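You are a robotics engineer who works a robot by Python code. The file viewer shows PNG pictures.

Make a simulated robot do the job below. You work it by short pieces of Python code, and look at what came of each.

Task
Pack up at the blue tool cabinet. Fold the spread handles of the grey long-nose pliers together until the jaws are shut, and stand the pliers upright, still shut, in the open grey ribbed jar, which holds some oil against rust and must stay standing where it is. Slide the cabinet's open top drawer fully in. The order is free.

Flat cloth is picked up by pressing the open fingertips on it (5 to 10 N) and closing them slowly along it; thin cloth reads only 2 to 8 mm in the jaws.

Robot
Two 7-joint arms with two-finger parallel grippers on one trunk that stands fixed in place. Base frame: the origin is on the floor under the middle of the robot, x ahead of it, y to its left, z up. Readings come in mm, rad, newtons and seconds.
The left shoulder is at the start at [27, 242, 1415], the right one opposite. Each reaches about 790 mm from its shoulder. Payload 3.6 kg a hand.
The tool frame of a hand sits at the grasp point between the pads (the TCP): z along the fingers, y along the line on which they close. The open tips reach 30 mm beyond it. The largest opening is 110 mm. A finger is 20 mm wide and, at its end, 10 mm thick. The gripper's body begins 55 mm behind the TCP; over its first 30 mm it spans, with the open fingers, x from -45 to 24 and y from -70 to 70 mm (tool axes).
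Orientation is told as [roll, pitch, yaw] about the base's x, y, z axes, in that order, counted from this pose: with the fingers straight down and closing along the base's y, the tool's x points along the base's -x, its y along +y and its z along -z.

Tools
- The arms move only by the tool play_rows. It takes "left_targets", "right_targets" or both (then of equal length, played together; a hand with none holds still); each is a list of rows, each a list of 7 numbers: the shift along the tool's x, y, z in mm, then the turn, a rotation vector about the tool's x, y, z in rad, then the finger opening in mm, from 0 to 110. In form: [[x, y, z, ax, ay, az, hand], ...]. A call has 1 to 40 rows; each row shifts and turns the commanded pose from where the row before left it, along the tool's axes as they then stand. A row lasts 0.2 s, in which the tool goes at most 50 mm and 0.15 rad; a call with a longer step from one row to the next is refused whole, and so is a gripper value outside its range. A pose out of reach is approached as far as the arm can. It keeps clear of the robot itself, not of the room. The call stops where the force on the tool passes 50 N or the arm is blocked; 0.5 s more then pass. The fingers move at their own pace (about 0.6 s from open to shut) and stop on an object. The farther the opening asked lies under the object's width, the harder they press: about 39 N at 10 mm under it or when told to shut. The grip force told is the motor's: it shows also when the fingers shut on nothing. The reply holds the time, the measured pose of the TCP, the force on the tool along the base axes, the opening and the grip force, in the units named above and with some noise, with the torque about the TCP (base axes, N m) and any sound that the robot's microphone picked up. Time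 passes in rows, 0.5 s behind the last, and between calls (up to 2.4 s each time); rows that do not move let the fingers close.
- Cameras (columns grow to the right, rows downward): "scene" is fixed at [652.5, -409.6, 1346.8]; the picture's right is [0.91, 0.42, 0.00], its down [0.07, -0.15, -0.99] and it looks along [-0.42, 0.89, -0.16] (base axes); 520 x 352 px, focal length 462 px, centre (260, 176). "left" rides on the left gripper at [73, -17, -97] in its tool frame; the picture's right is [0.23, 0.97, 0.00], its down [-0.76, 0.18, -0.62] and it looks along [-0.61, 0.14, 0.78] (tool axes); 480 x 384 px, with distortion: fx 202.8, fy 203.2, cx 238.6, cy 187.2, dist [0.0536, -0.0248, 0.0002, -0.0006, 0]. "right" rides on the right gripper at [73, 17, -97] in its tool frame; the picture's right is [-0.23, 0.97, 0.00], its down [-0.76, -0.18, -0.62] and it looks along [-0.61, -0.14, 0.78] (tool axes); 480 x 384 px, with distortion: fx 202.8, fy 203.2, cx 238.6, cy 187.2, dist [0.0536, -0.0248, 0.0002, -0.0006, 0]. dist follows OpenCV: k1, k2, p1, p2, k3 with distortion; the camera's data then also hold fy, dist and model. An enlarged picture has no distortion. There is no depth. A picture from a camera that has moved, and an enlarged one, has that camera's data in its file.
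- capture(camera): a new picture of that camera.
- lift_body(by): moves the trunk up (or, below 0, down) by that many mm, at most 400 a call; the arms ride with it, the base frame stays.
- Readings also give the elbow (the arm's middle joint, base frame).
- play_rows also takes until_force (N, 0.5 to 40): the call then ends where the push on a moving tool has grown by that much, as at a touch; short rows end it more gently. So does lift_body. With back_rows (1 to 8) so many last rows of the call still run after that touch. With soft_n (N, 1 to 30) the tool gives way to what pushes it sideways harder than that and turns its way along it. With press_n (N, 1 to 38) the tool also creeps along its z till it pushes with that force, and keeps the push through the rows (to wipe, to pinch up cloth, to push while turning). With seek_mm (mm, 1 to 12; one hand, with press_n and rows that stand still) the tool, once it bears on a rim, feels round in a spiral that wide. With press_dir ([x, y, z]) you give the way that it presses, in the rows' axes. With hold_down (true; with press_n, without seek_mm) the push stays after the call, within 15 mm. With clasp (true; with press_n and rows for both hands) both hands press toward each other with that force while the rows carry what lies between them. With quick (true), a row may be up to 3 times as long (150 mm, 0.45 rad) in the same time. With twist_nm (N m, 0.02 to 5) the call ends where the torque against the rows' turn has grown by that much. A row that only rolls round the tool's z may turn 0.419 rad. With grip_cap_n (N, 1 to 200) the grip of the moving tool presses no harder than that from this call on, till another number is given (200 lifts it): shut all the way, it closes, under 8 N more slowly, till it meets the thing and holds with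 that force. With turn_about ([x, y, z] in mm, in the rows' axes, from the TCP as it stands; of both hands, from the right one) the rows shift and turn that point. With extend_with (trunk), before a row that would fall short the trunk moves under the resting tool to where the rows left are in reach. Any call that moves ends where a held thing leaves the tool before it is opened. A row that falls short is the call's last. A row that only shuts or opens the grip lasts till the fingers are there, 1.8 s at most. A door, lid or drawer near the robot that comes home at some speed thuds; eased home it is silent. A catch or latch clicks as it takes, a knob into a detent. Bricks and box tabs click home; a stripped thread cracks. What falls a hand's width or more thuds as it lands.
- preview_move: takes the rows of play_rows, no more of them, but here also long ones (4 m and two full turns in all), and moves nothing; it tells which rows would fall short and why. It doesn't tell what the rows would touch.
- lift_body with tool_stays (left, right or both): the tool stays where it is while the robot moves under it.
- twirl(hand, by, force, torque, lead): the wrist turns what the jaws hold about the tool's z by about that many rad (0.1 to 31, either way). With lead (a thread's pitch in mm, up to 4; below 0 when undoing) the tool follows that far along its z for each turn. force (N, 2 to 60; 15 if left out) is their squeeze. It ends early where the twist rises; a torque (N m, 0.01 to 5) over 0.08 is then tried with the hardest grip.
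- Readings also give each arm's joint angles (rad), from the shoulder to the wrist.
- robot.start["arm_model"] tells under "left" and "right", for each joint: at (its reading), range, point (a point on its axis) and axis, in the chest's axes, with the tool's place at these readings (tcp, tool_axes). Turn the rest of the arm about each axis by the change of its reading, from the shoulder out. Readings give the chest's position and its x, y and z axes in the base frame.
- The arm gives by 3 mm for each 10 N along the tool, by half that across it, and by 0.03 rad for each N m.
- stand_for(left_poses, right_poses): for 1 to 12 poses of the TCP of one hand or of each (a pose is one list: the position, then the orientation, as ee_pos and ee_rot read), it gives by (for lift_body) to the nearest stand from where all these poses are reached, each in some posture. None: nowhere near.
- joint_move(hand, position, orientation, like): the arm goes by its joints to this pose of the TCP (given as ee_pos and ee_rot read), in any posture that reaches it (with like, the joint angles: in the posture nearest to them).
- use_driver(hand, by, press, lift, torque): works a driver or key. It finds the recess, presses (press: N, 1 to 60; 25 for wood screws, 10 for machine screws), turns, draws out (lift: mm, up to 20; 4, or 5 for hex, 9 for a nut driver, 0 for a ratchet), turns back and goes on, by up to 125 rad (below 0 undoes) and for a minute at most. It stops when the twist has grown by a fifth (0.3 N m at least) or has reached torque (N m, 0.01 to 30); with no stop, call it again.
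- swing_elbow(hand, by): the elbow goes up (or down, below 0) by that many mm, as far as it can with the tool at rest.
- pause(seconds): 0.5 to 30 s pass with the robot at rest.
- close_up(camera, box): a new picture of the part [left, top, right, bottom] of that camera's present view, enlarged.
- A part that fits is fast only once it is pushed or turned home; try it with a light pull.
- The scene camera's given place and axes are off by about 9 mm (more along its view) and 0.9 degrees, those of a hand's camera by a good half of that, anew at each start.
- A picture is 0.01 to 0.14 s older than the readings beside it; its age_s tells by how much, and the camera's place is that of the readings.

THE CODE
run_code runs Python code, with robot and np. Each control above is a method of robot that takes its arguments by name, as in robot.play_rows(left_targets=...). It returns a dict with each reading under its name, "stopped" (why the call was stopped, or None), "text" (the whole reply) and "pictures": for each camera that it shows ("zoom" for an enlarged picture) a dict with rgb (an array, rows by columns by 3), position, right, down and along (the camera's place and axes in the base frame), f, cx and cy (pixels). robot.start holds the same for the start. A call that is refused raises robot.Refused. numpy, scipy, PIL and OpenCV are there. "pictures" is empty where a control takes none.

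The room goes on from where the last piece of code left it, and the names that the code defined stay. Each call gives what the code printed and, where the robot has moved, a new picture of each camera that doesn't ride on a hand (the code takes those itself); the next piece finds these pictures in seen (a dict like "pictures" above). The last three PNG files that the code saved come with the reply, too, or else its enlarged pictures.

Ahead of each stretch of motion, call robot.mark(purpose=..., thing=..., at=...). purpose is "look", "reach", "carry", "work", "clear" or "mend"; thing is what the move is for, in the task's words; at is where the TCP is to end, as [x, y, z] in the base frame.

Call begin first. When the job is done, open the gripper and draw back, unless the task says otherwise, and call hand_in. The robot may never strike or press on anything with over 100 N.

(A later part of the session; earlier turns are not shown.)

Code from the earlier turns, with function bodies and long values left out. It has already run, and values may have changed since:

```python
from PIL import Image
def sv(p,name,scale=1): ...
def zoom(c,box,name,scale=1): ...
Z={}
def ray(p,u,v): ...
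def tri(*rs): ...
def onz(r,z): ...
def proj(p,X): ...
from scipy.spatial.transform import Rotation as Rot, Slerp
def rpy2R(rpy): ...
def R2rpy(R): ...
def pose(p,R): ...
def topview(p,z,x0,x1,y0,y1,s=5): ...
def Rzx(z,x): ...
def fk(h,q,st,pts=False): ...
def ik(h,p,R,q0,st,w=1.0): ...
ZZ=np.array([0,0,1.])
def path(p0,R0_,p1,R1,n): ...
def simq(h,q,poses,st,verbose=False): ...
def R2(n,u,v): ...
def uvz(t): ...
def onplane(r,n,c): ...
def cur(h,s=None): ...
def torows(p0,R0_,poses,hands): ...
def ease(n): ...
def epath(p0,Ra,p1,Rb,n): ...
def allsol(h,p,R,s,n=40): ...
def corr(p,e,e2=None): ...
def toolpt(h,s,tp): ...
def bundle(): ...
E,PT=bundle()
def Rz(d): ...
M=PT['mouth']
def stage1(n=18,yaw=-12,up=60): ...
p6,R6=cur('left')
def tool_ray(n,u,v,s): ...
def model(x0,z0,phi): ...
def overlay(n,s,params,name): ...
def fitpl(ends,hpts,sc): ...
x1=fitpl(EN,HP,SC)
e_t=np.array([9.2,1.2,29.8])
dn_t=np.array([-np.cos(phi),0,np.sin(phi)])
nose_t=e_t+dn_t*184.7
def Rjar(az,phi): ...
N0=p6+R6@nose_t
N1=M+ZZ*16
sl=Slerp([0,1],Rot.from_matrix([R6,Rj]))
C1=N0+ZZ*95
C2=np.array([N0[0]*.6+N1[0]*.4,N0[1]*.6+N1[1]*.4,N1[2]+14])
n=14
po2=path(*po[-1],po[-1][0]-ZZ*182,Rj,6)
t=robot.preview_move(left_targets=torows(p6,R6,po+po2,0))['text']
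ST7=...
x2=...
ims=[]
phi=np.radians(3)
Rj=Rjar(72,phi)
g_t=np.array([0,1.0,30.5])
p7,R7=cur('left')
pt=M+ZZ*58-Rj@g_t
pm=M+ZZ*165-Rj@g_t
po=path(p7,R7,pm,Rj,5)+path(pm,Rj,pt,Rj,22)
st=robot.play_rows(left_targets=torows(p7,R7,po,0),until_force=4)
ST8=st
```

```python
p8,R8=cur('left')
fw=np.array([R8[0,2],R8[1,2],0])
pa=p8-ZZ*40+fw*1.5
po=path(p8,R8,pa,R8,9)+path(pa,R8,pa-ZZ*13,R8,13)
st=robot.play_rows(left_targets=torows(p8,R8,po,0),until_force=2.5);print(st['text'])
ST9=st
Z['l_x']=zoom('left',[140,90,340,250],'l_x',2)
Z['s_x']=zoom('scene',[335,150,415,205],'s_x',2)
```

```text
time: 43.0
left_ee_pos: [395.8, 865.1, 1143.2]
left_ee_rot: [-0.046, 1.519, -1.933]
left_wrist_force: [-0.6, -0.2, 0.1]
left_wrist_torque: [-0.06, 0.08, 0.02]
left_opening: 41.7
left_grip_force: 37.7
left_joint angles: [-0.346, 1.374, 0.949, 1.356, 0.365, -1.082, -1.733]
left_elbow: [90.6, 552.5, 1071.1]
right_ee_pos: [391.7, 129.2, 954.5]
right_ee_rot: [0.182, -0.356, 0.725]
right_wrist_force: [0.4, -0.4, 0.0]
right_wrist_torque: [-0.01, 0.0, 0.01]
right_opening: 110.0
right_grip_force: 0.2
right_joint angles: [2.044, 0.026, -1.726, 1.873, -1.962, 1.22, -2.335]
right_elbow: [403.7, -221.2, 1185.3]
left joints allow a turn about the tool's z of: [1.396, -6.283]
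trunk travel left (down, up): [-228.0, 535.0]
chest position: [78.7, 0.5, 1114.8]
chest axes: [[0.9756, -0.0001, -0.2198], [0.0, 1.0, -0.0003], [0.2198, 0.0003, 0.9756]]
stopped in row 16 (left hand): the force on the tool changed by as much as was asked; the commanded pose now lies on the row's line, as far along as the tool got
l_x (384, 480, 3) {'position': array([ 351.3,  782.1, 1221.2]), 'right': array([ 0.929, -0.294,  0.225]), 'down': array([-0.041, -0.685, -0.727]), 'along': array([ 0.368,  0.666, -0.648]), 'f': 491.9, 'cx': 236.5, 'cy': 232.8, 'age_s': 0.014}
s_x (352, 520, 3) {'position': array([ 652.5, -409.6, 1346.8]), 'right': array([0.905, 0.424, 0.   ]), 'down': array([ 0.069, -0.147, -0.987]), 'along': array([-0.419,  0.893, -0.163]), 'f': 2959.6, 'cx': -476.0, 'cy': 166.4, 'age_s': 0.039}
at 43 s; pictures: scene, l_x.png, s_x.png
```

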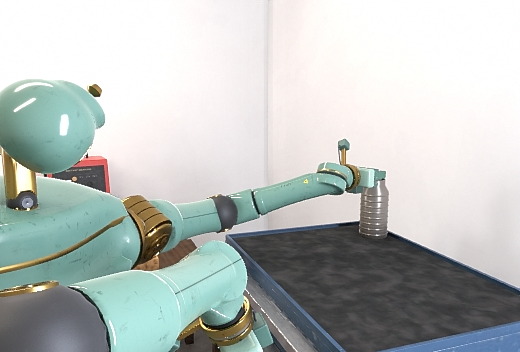

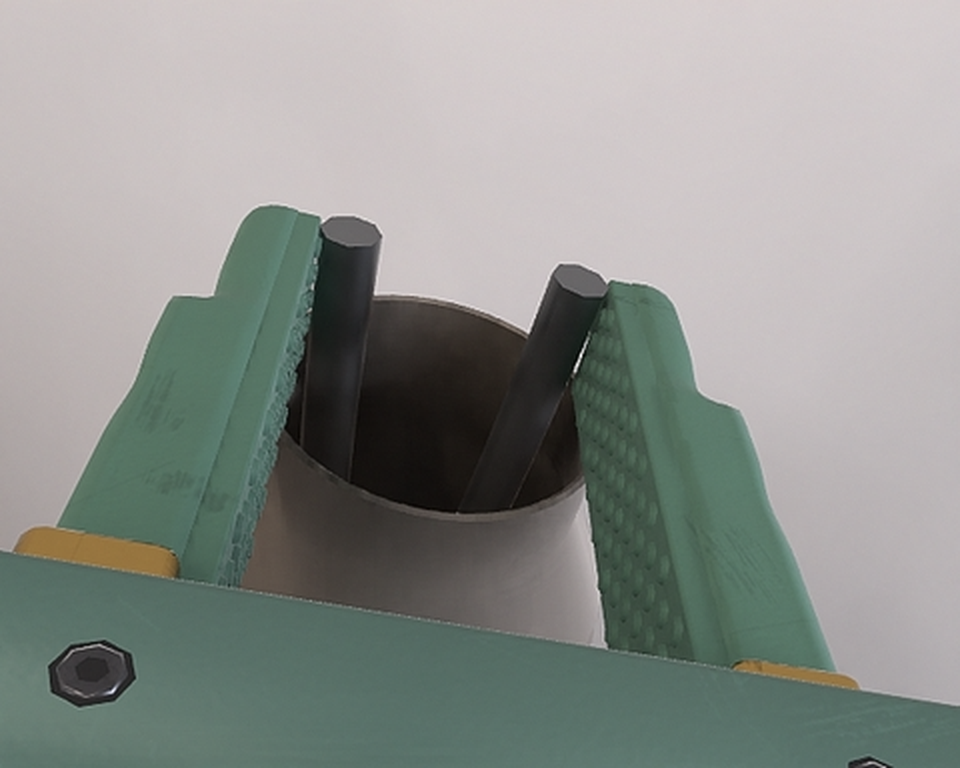

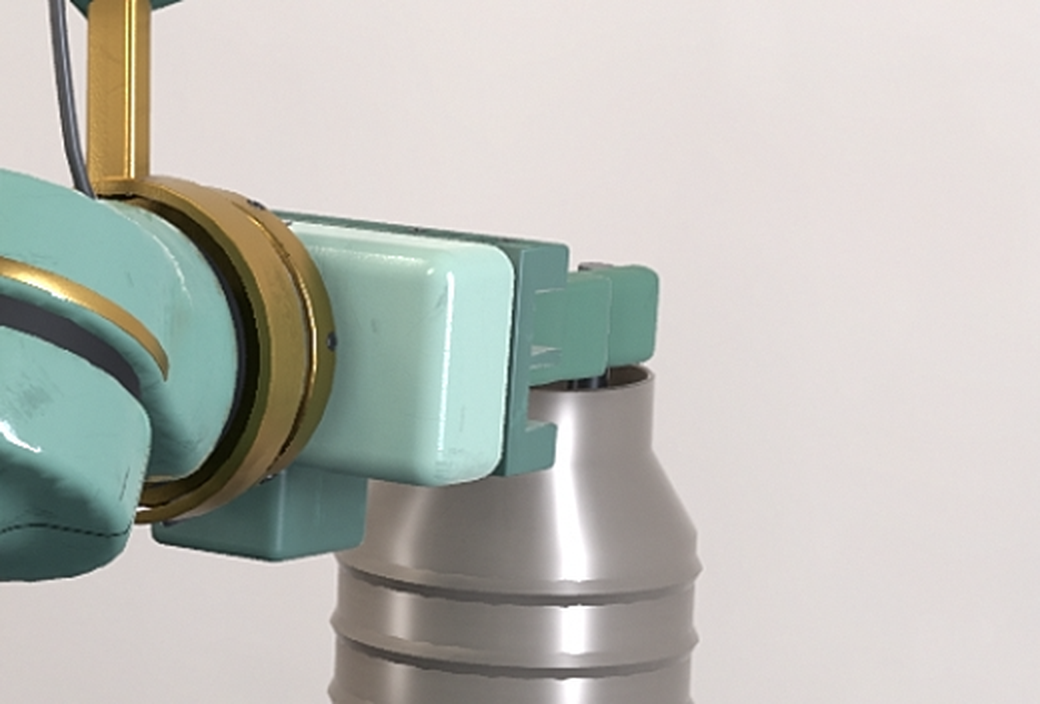

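```python
p9,R9=cur('left')
pe=p9-fw*100+ZZ*60
po=[(p9,R9)]*4+epath(p9,R9,pe,R9,6)
robot.mark(purpose="clear",thing="the grey long-nose pliers",at=pe.tolist())
st=robot.play_rows(left_targets=torows(p9,R9,po,[38,46,54,66,80,95,110,110,110,110]));print(st['text'])
ST10=st
Z['l_y']=zoom('left',[190,125,290,205],'l_y',2)
Z['s_y']=zoom('scene',[345,158,405,200],'s_y',2)
Z['s_jar2']=zoom('scene',[325,170,425,245],'s_jar2',2)
```

```text
time: 45.7
left_ee_pos: [362.9, 769.3, 1202.9]
left_ee_rot: [0.054, 1.52, -1.837]
left_wrist_force: [0.4, -1.1, 0.1]
left_wrist_torque: [0.02, -0.01, -0.01]
left_opening: 109.7
left_grip_force: 0.1
left_joint angles: [-0.246, 1.248, 1.122, 1.813, 0.564, -1.555, -1.826]
left_elbow: [77.4, 548.0, 1039.7]
right_ee_pos: [391.7, 129.2, 954.5]
right_ee_rot: [0.182, -0.356, 0.725]
right_wrist_force: [-0.5, -0.7, -0.7]
right_wrist_torque: [0.05, 0.06, 0.01]
right_opening: 110.0
right_grip_force: 0.2
right_joint angles: [2.044, 0.026, -1.726, 1.873, -1.96, 1.22, -2.335]
right_elbow: [403.7, -221.2, 1185.3]
left joints allow a turn about the tool's z of: [1.222, -6.283]
trunk travel left (down, up): [-228.0, 535.0]
chest position: [78.7, 0.4, 1114.8]
chest axes: [[0.9756, -0.0001, -0.2197], [0.0, 1.0, -0.0003], [0.2197, 0.0003, 0.9756]]
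l_y (384, 480, 3) {'position': array([ 317.3,  686.8, 1282.7]), 'right': array([ 0.928, -0.295,  0.23 ]), 'down': array([-0.037, -0.683, -0.729]), 'along': array([ 0.372,  0.668, -0.644]), 'f': 977.1, 'cx': 233.2, 'cy': 298.0, 'age_s': 0.038}
s_y (352, 520, 3) {'position': array([ 652.5, -409.6, 1346.8]), 'right': array([0.905, 0.424, 0.   ]), 'down': array([ 0.069, -0.147, -0.987]), 'along': array([-0.419,  0.893, -0.163]), 'f': 3875.7, 'cx': -703.8, 'cy': 150.9, 'age_s': 0.062}
s_jar2 (352, 520, 3) {'position': array([ 652.5, -409.6, 1346.8]), 'right': array([0.905, 0.424, 0.   ]), 'down': array([ 0.069, -0.147, -0.987]), 'along': array([-0.419,  0.893, -0.163]), 'f': 2170.4, 'cx': -279.7, 'cy': 28.2, 'age_s': 0.062}
at 46 s; pictures: scene, l_y.png, s_y.png, s_jar2.png
```

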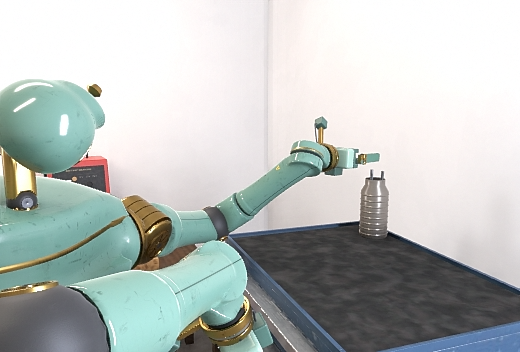

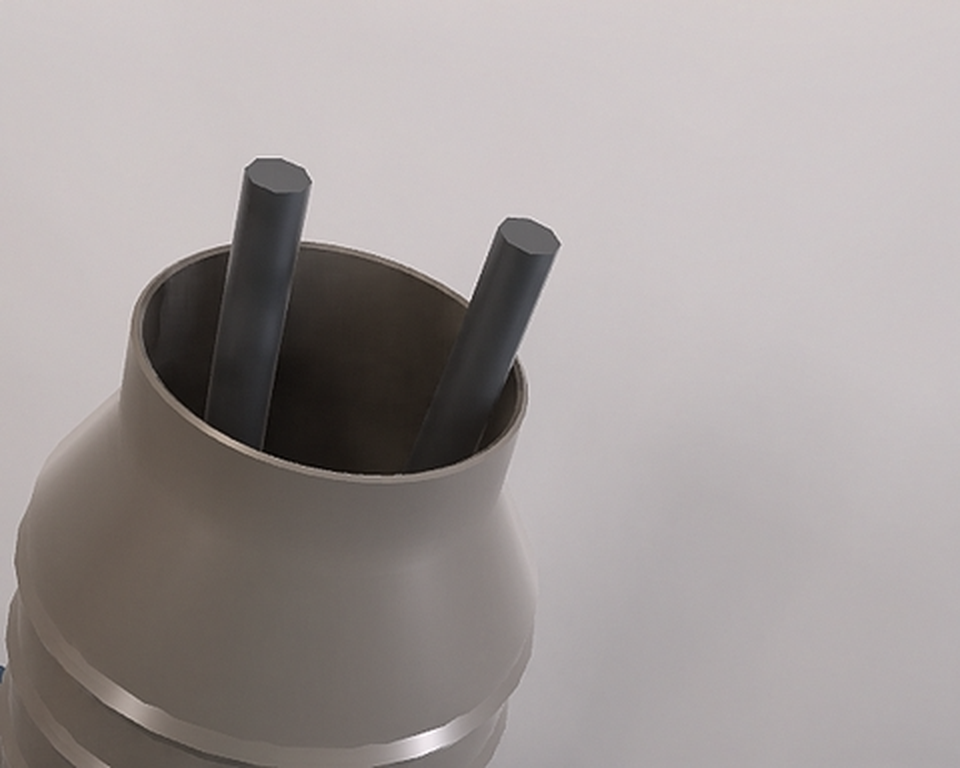

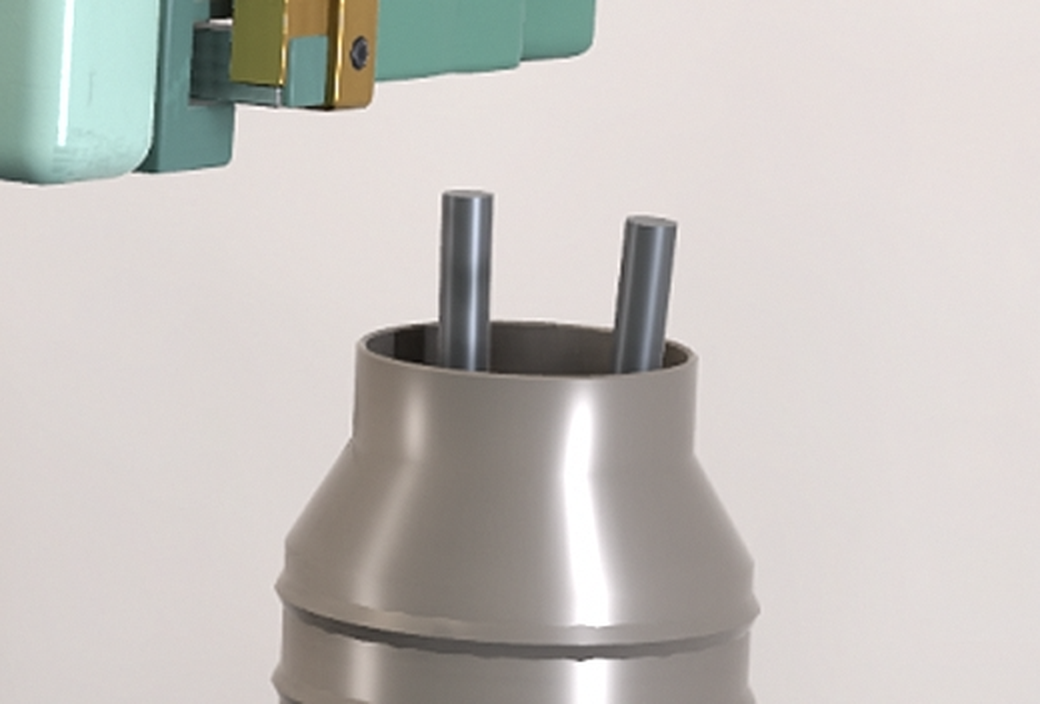

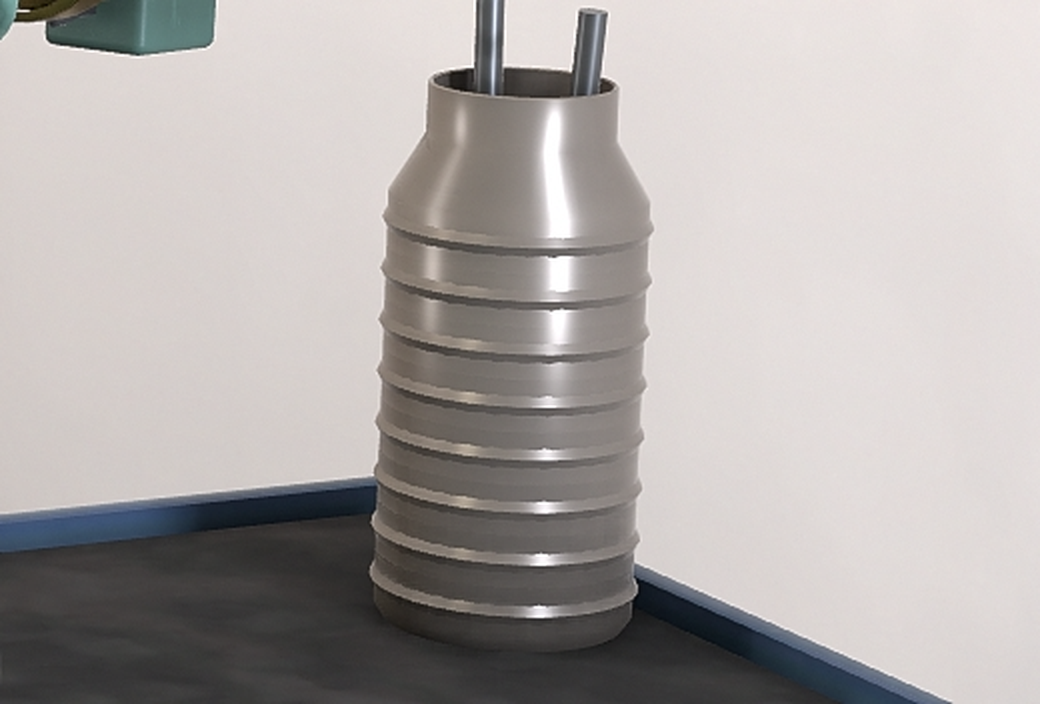

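```python
def C(n,u,v): return ray(corr(Z[n],E[n[0]]),u/2,v/2)
A=tri(C('l_y',278,175),C('s_y',468,194));B=tri(C('l_y',529,235),C('s_y',651,220));print(A,B,np.linalg.norm(A[0]-B[0]))
st=robot.pause(seconds=1.5);print(st['stopped'],st.get('left_mean force'),[l for l in st['text'].split('\n') if 'heard' in l])
Z['l_z']=zoom('left',[190,125,290,205],'l_z',2)
Z['s_z']=zoom('scene',[345,158,405,200],'s_z',2)
Z['r_z']=zoom('right',[200,90,360,240],'r_z',2)
```

```text
(array([ 393.7,  898.5, 1151.2]), [1.2, 1.2]) (array([ 426. ,  887.6, 1150.5]), [1.1, 1.1]) 34.09677404095584
None [0.0, -0.06, -0.01] []
l_z (384, 480, 3) {'position': array([ 318.7,  688. , 1280.8]), 'right': array([ 0.928, -0.294,  0.229]), 'down': array([-0.037, -0.684, -0.729]), 'along': array([ 0.371,  0.668, -0.645]), 'f': 977.1, 'cx': 233.2, 'cy': 298.0, 'age_s': 0.032}
s_z (352, 520, 3) {'position': array([ 652.5, -409.6, 1346.8]), 'right': array([0.905, 0.424, 0.   ]), 'down': array([ 0.069, -0.147, -0.987]), 'along': array([-0.419,  0.893, -0.163]), 'f': 3875.7, 'cx': -703.8, 'cy': 150.9, 'age_s': 0.09}
r_z (384, 480, 3) {'position': array([ 315.6,   60.7, 1021.4]), 'right': array([-0.52 ,  0.818,  0.245]), 'down': array([0.574, 0.123, 0.81 ]), 'along': array([ 0.632,  0.562, -0.533]), 'f': 525.4, 'cx': 134.9, 'cy': 248.2, 'age_s': 0.041}
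at 47 s; pictures: scene, l_z.png, s_z.png, r_z.png
```

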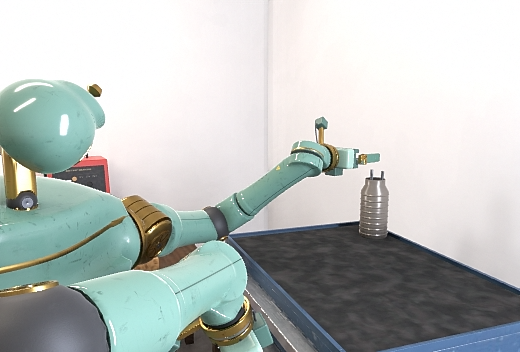

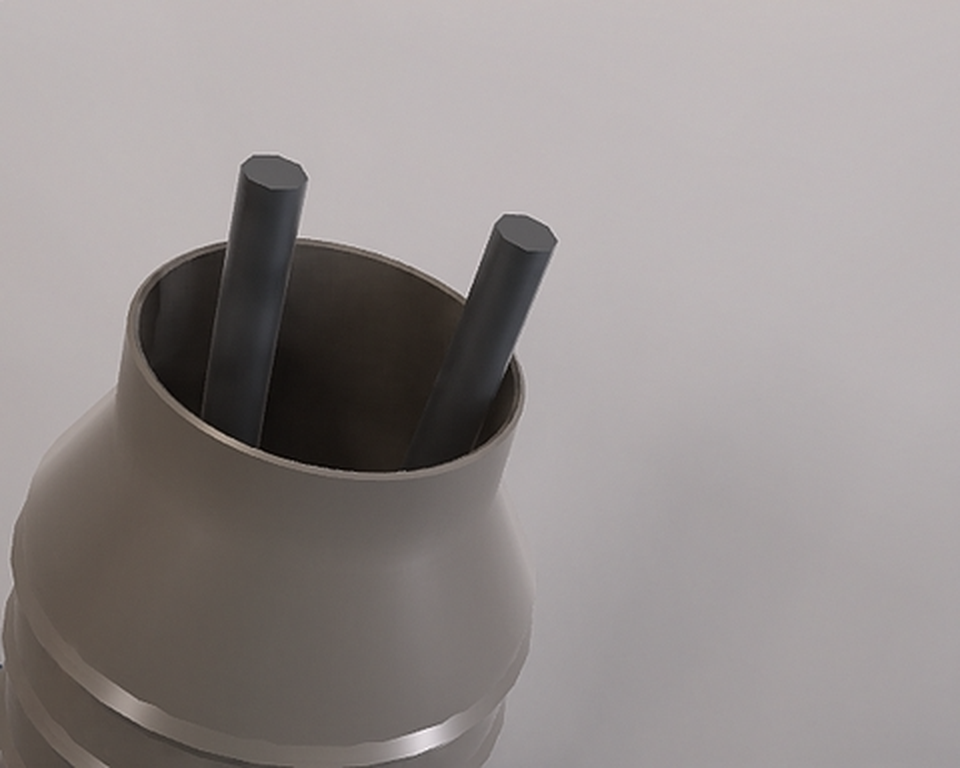

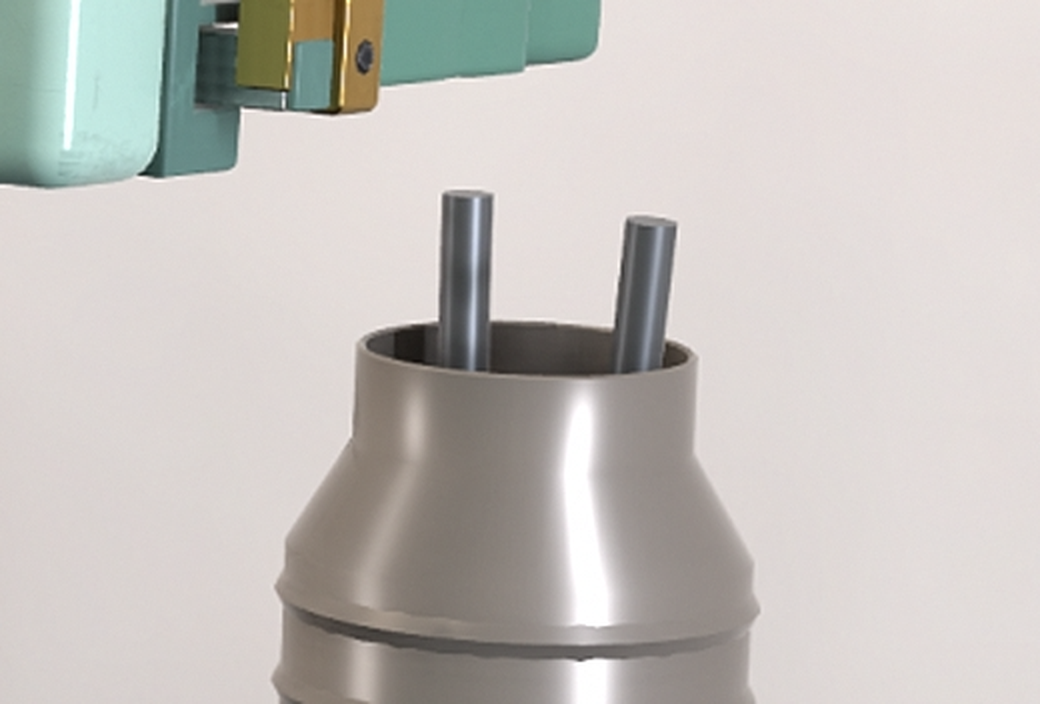

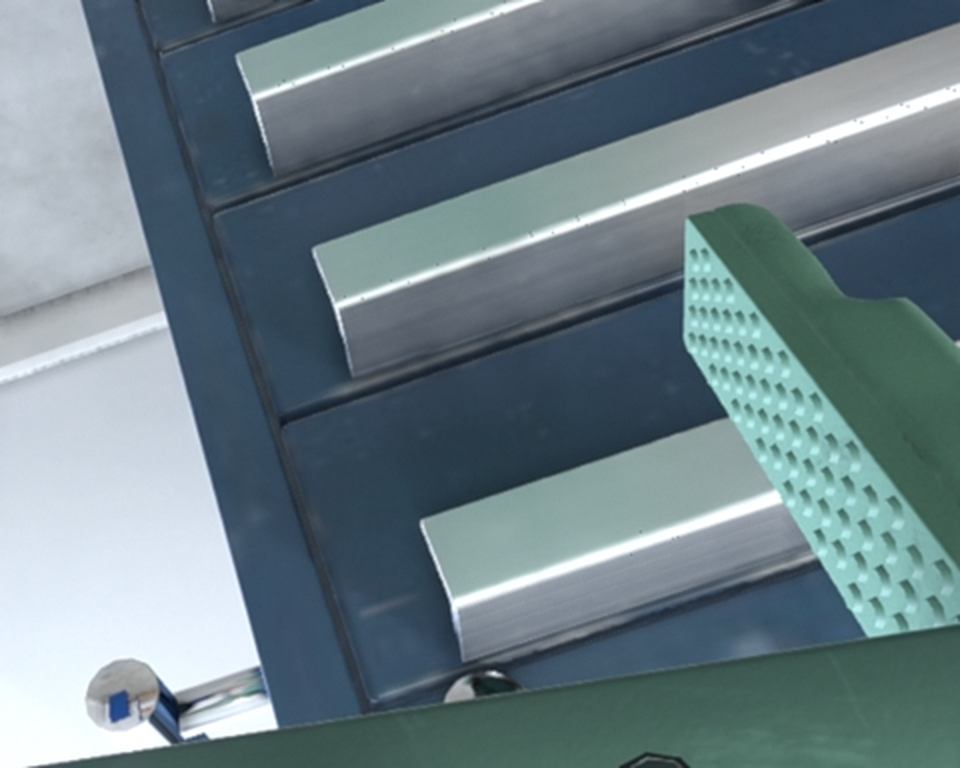

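Request:
hand_in()

```text
Handed in.
```

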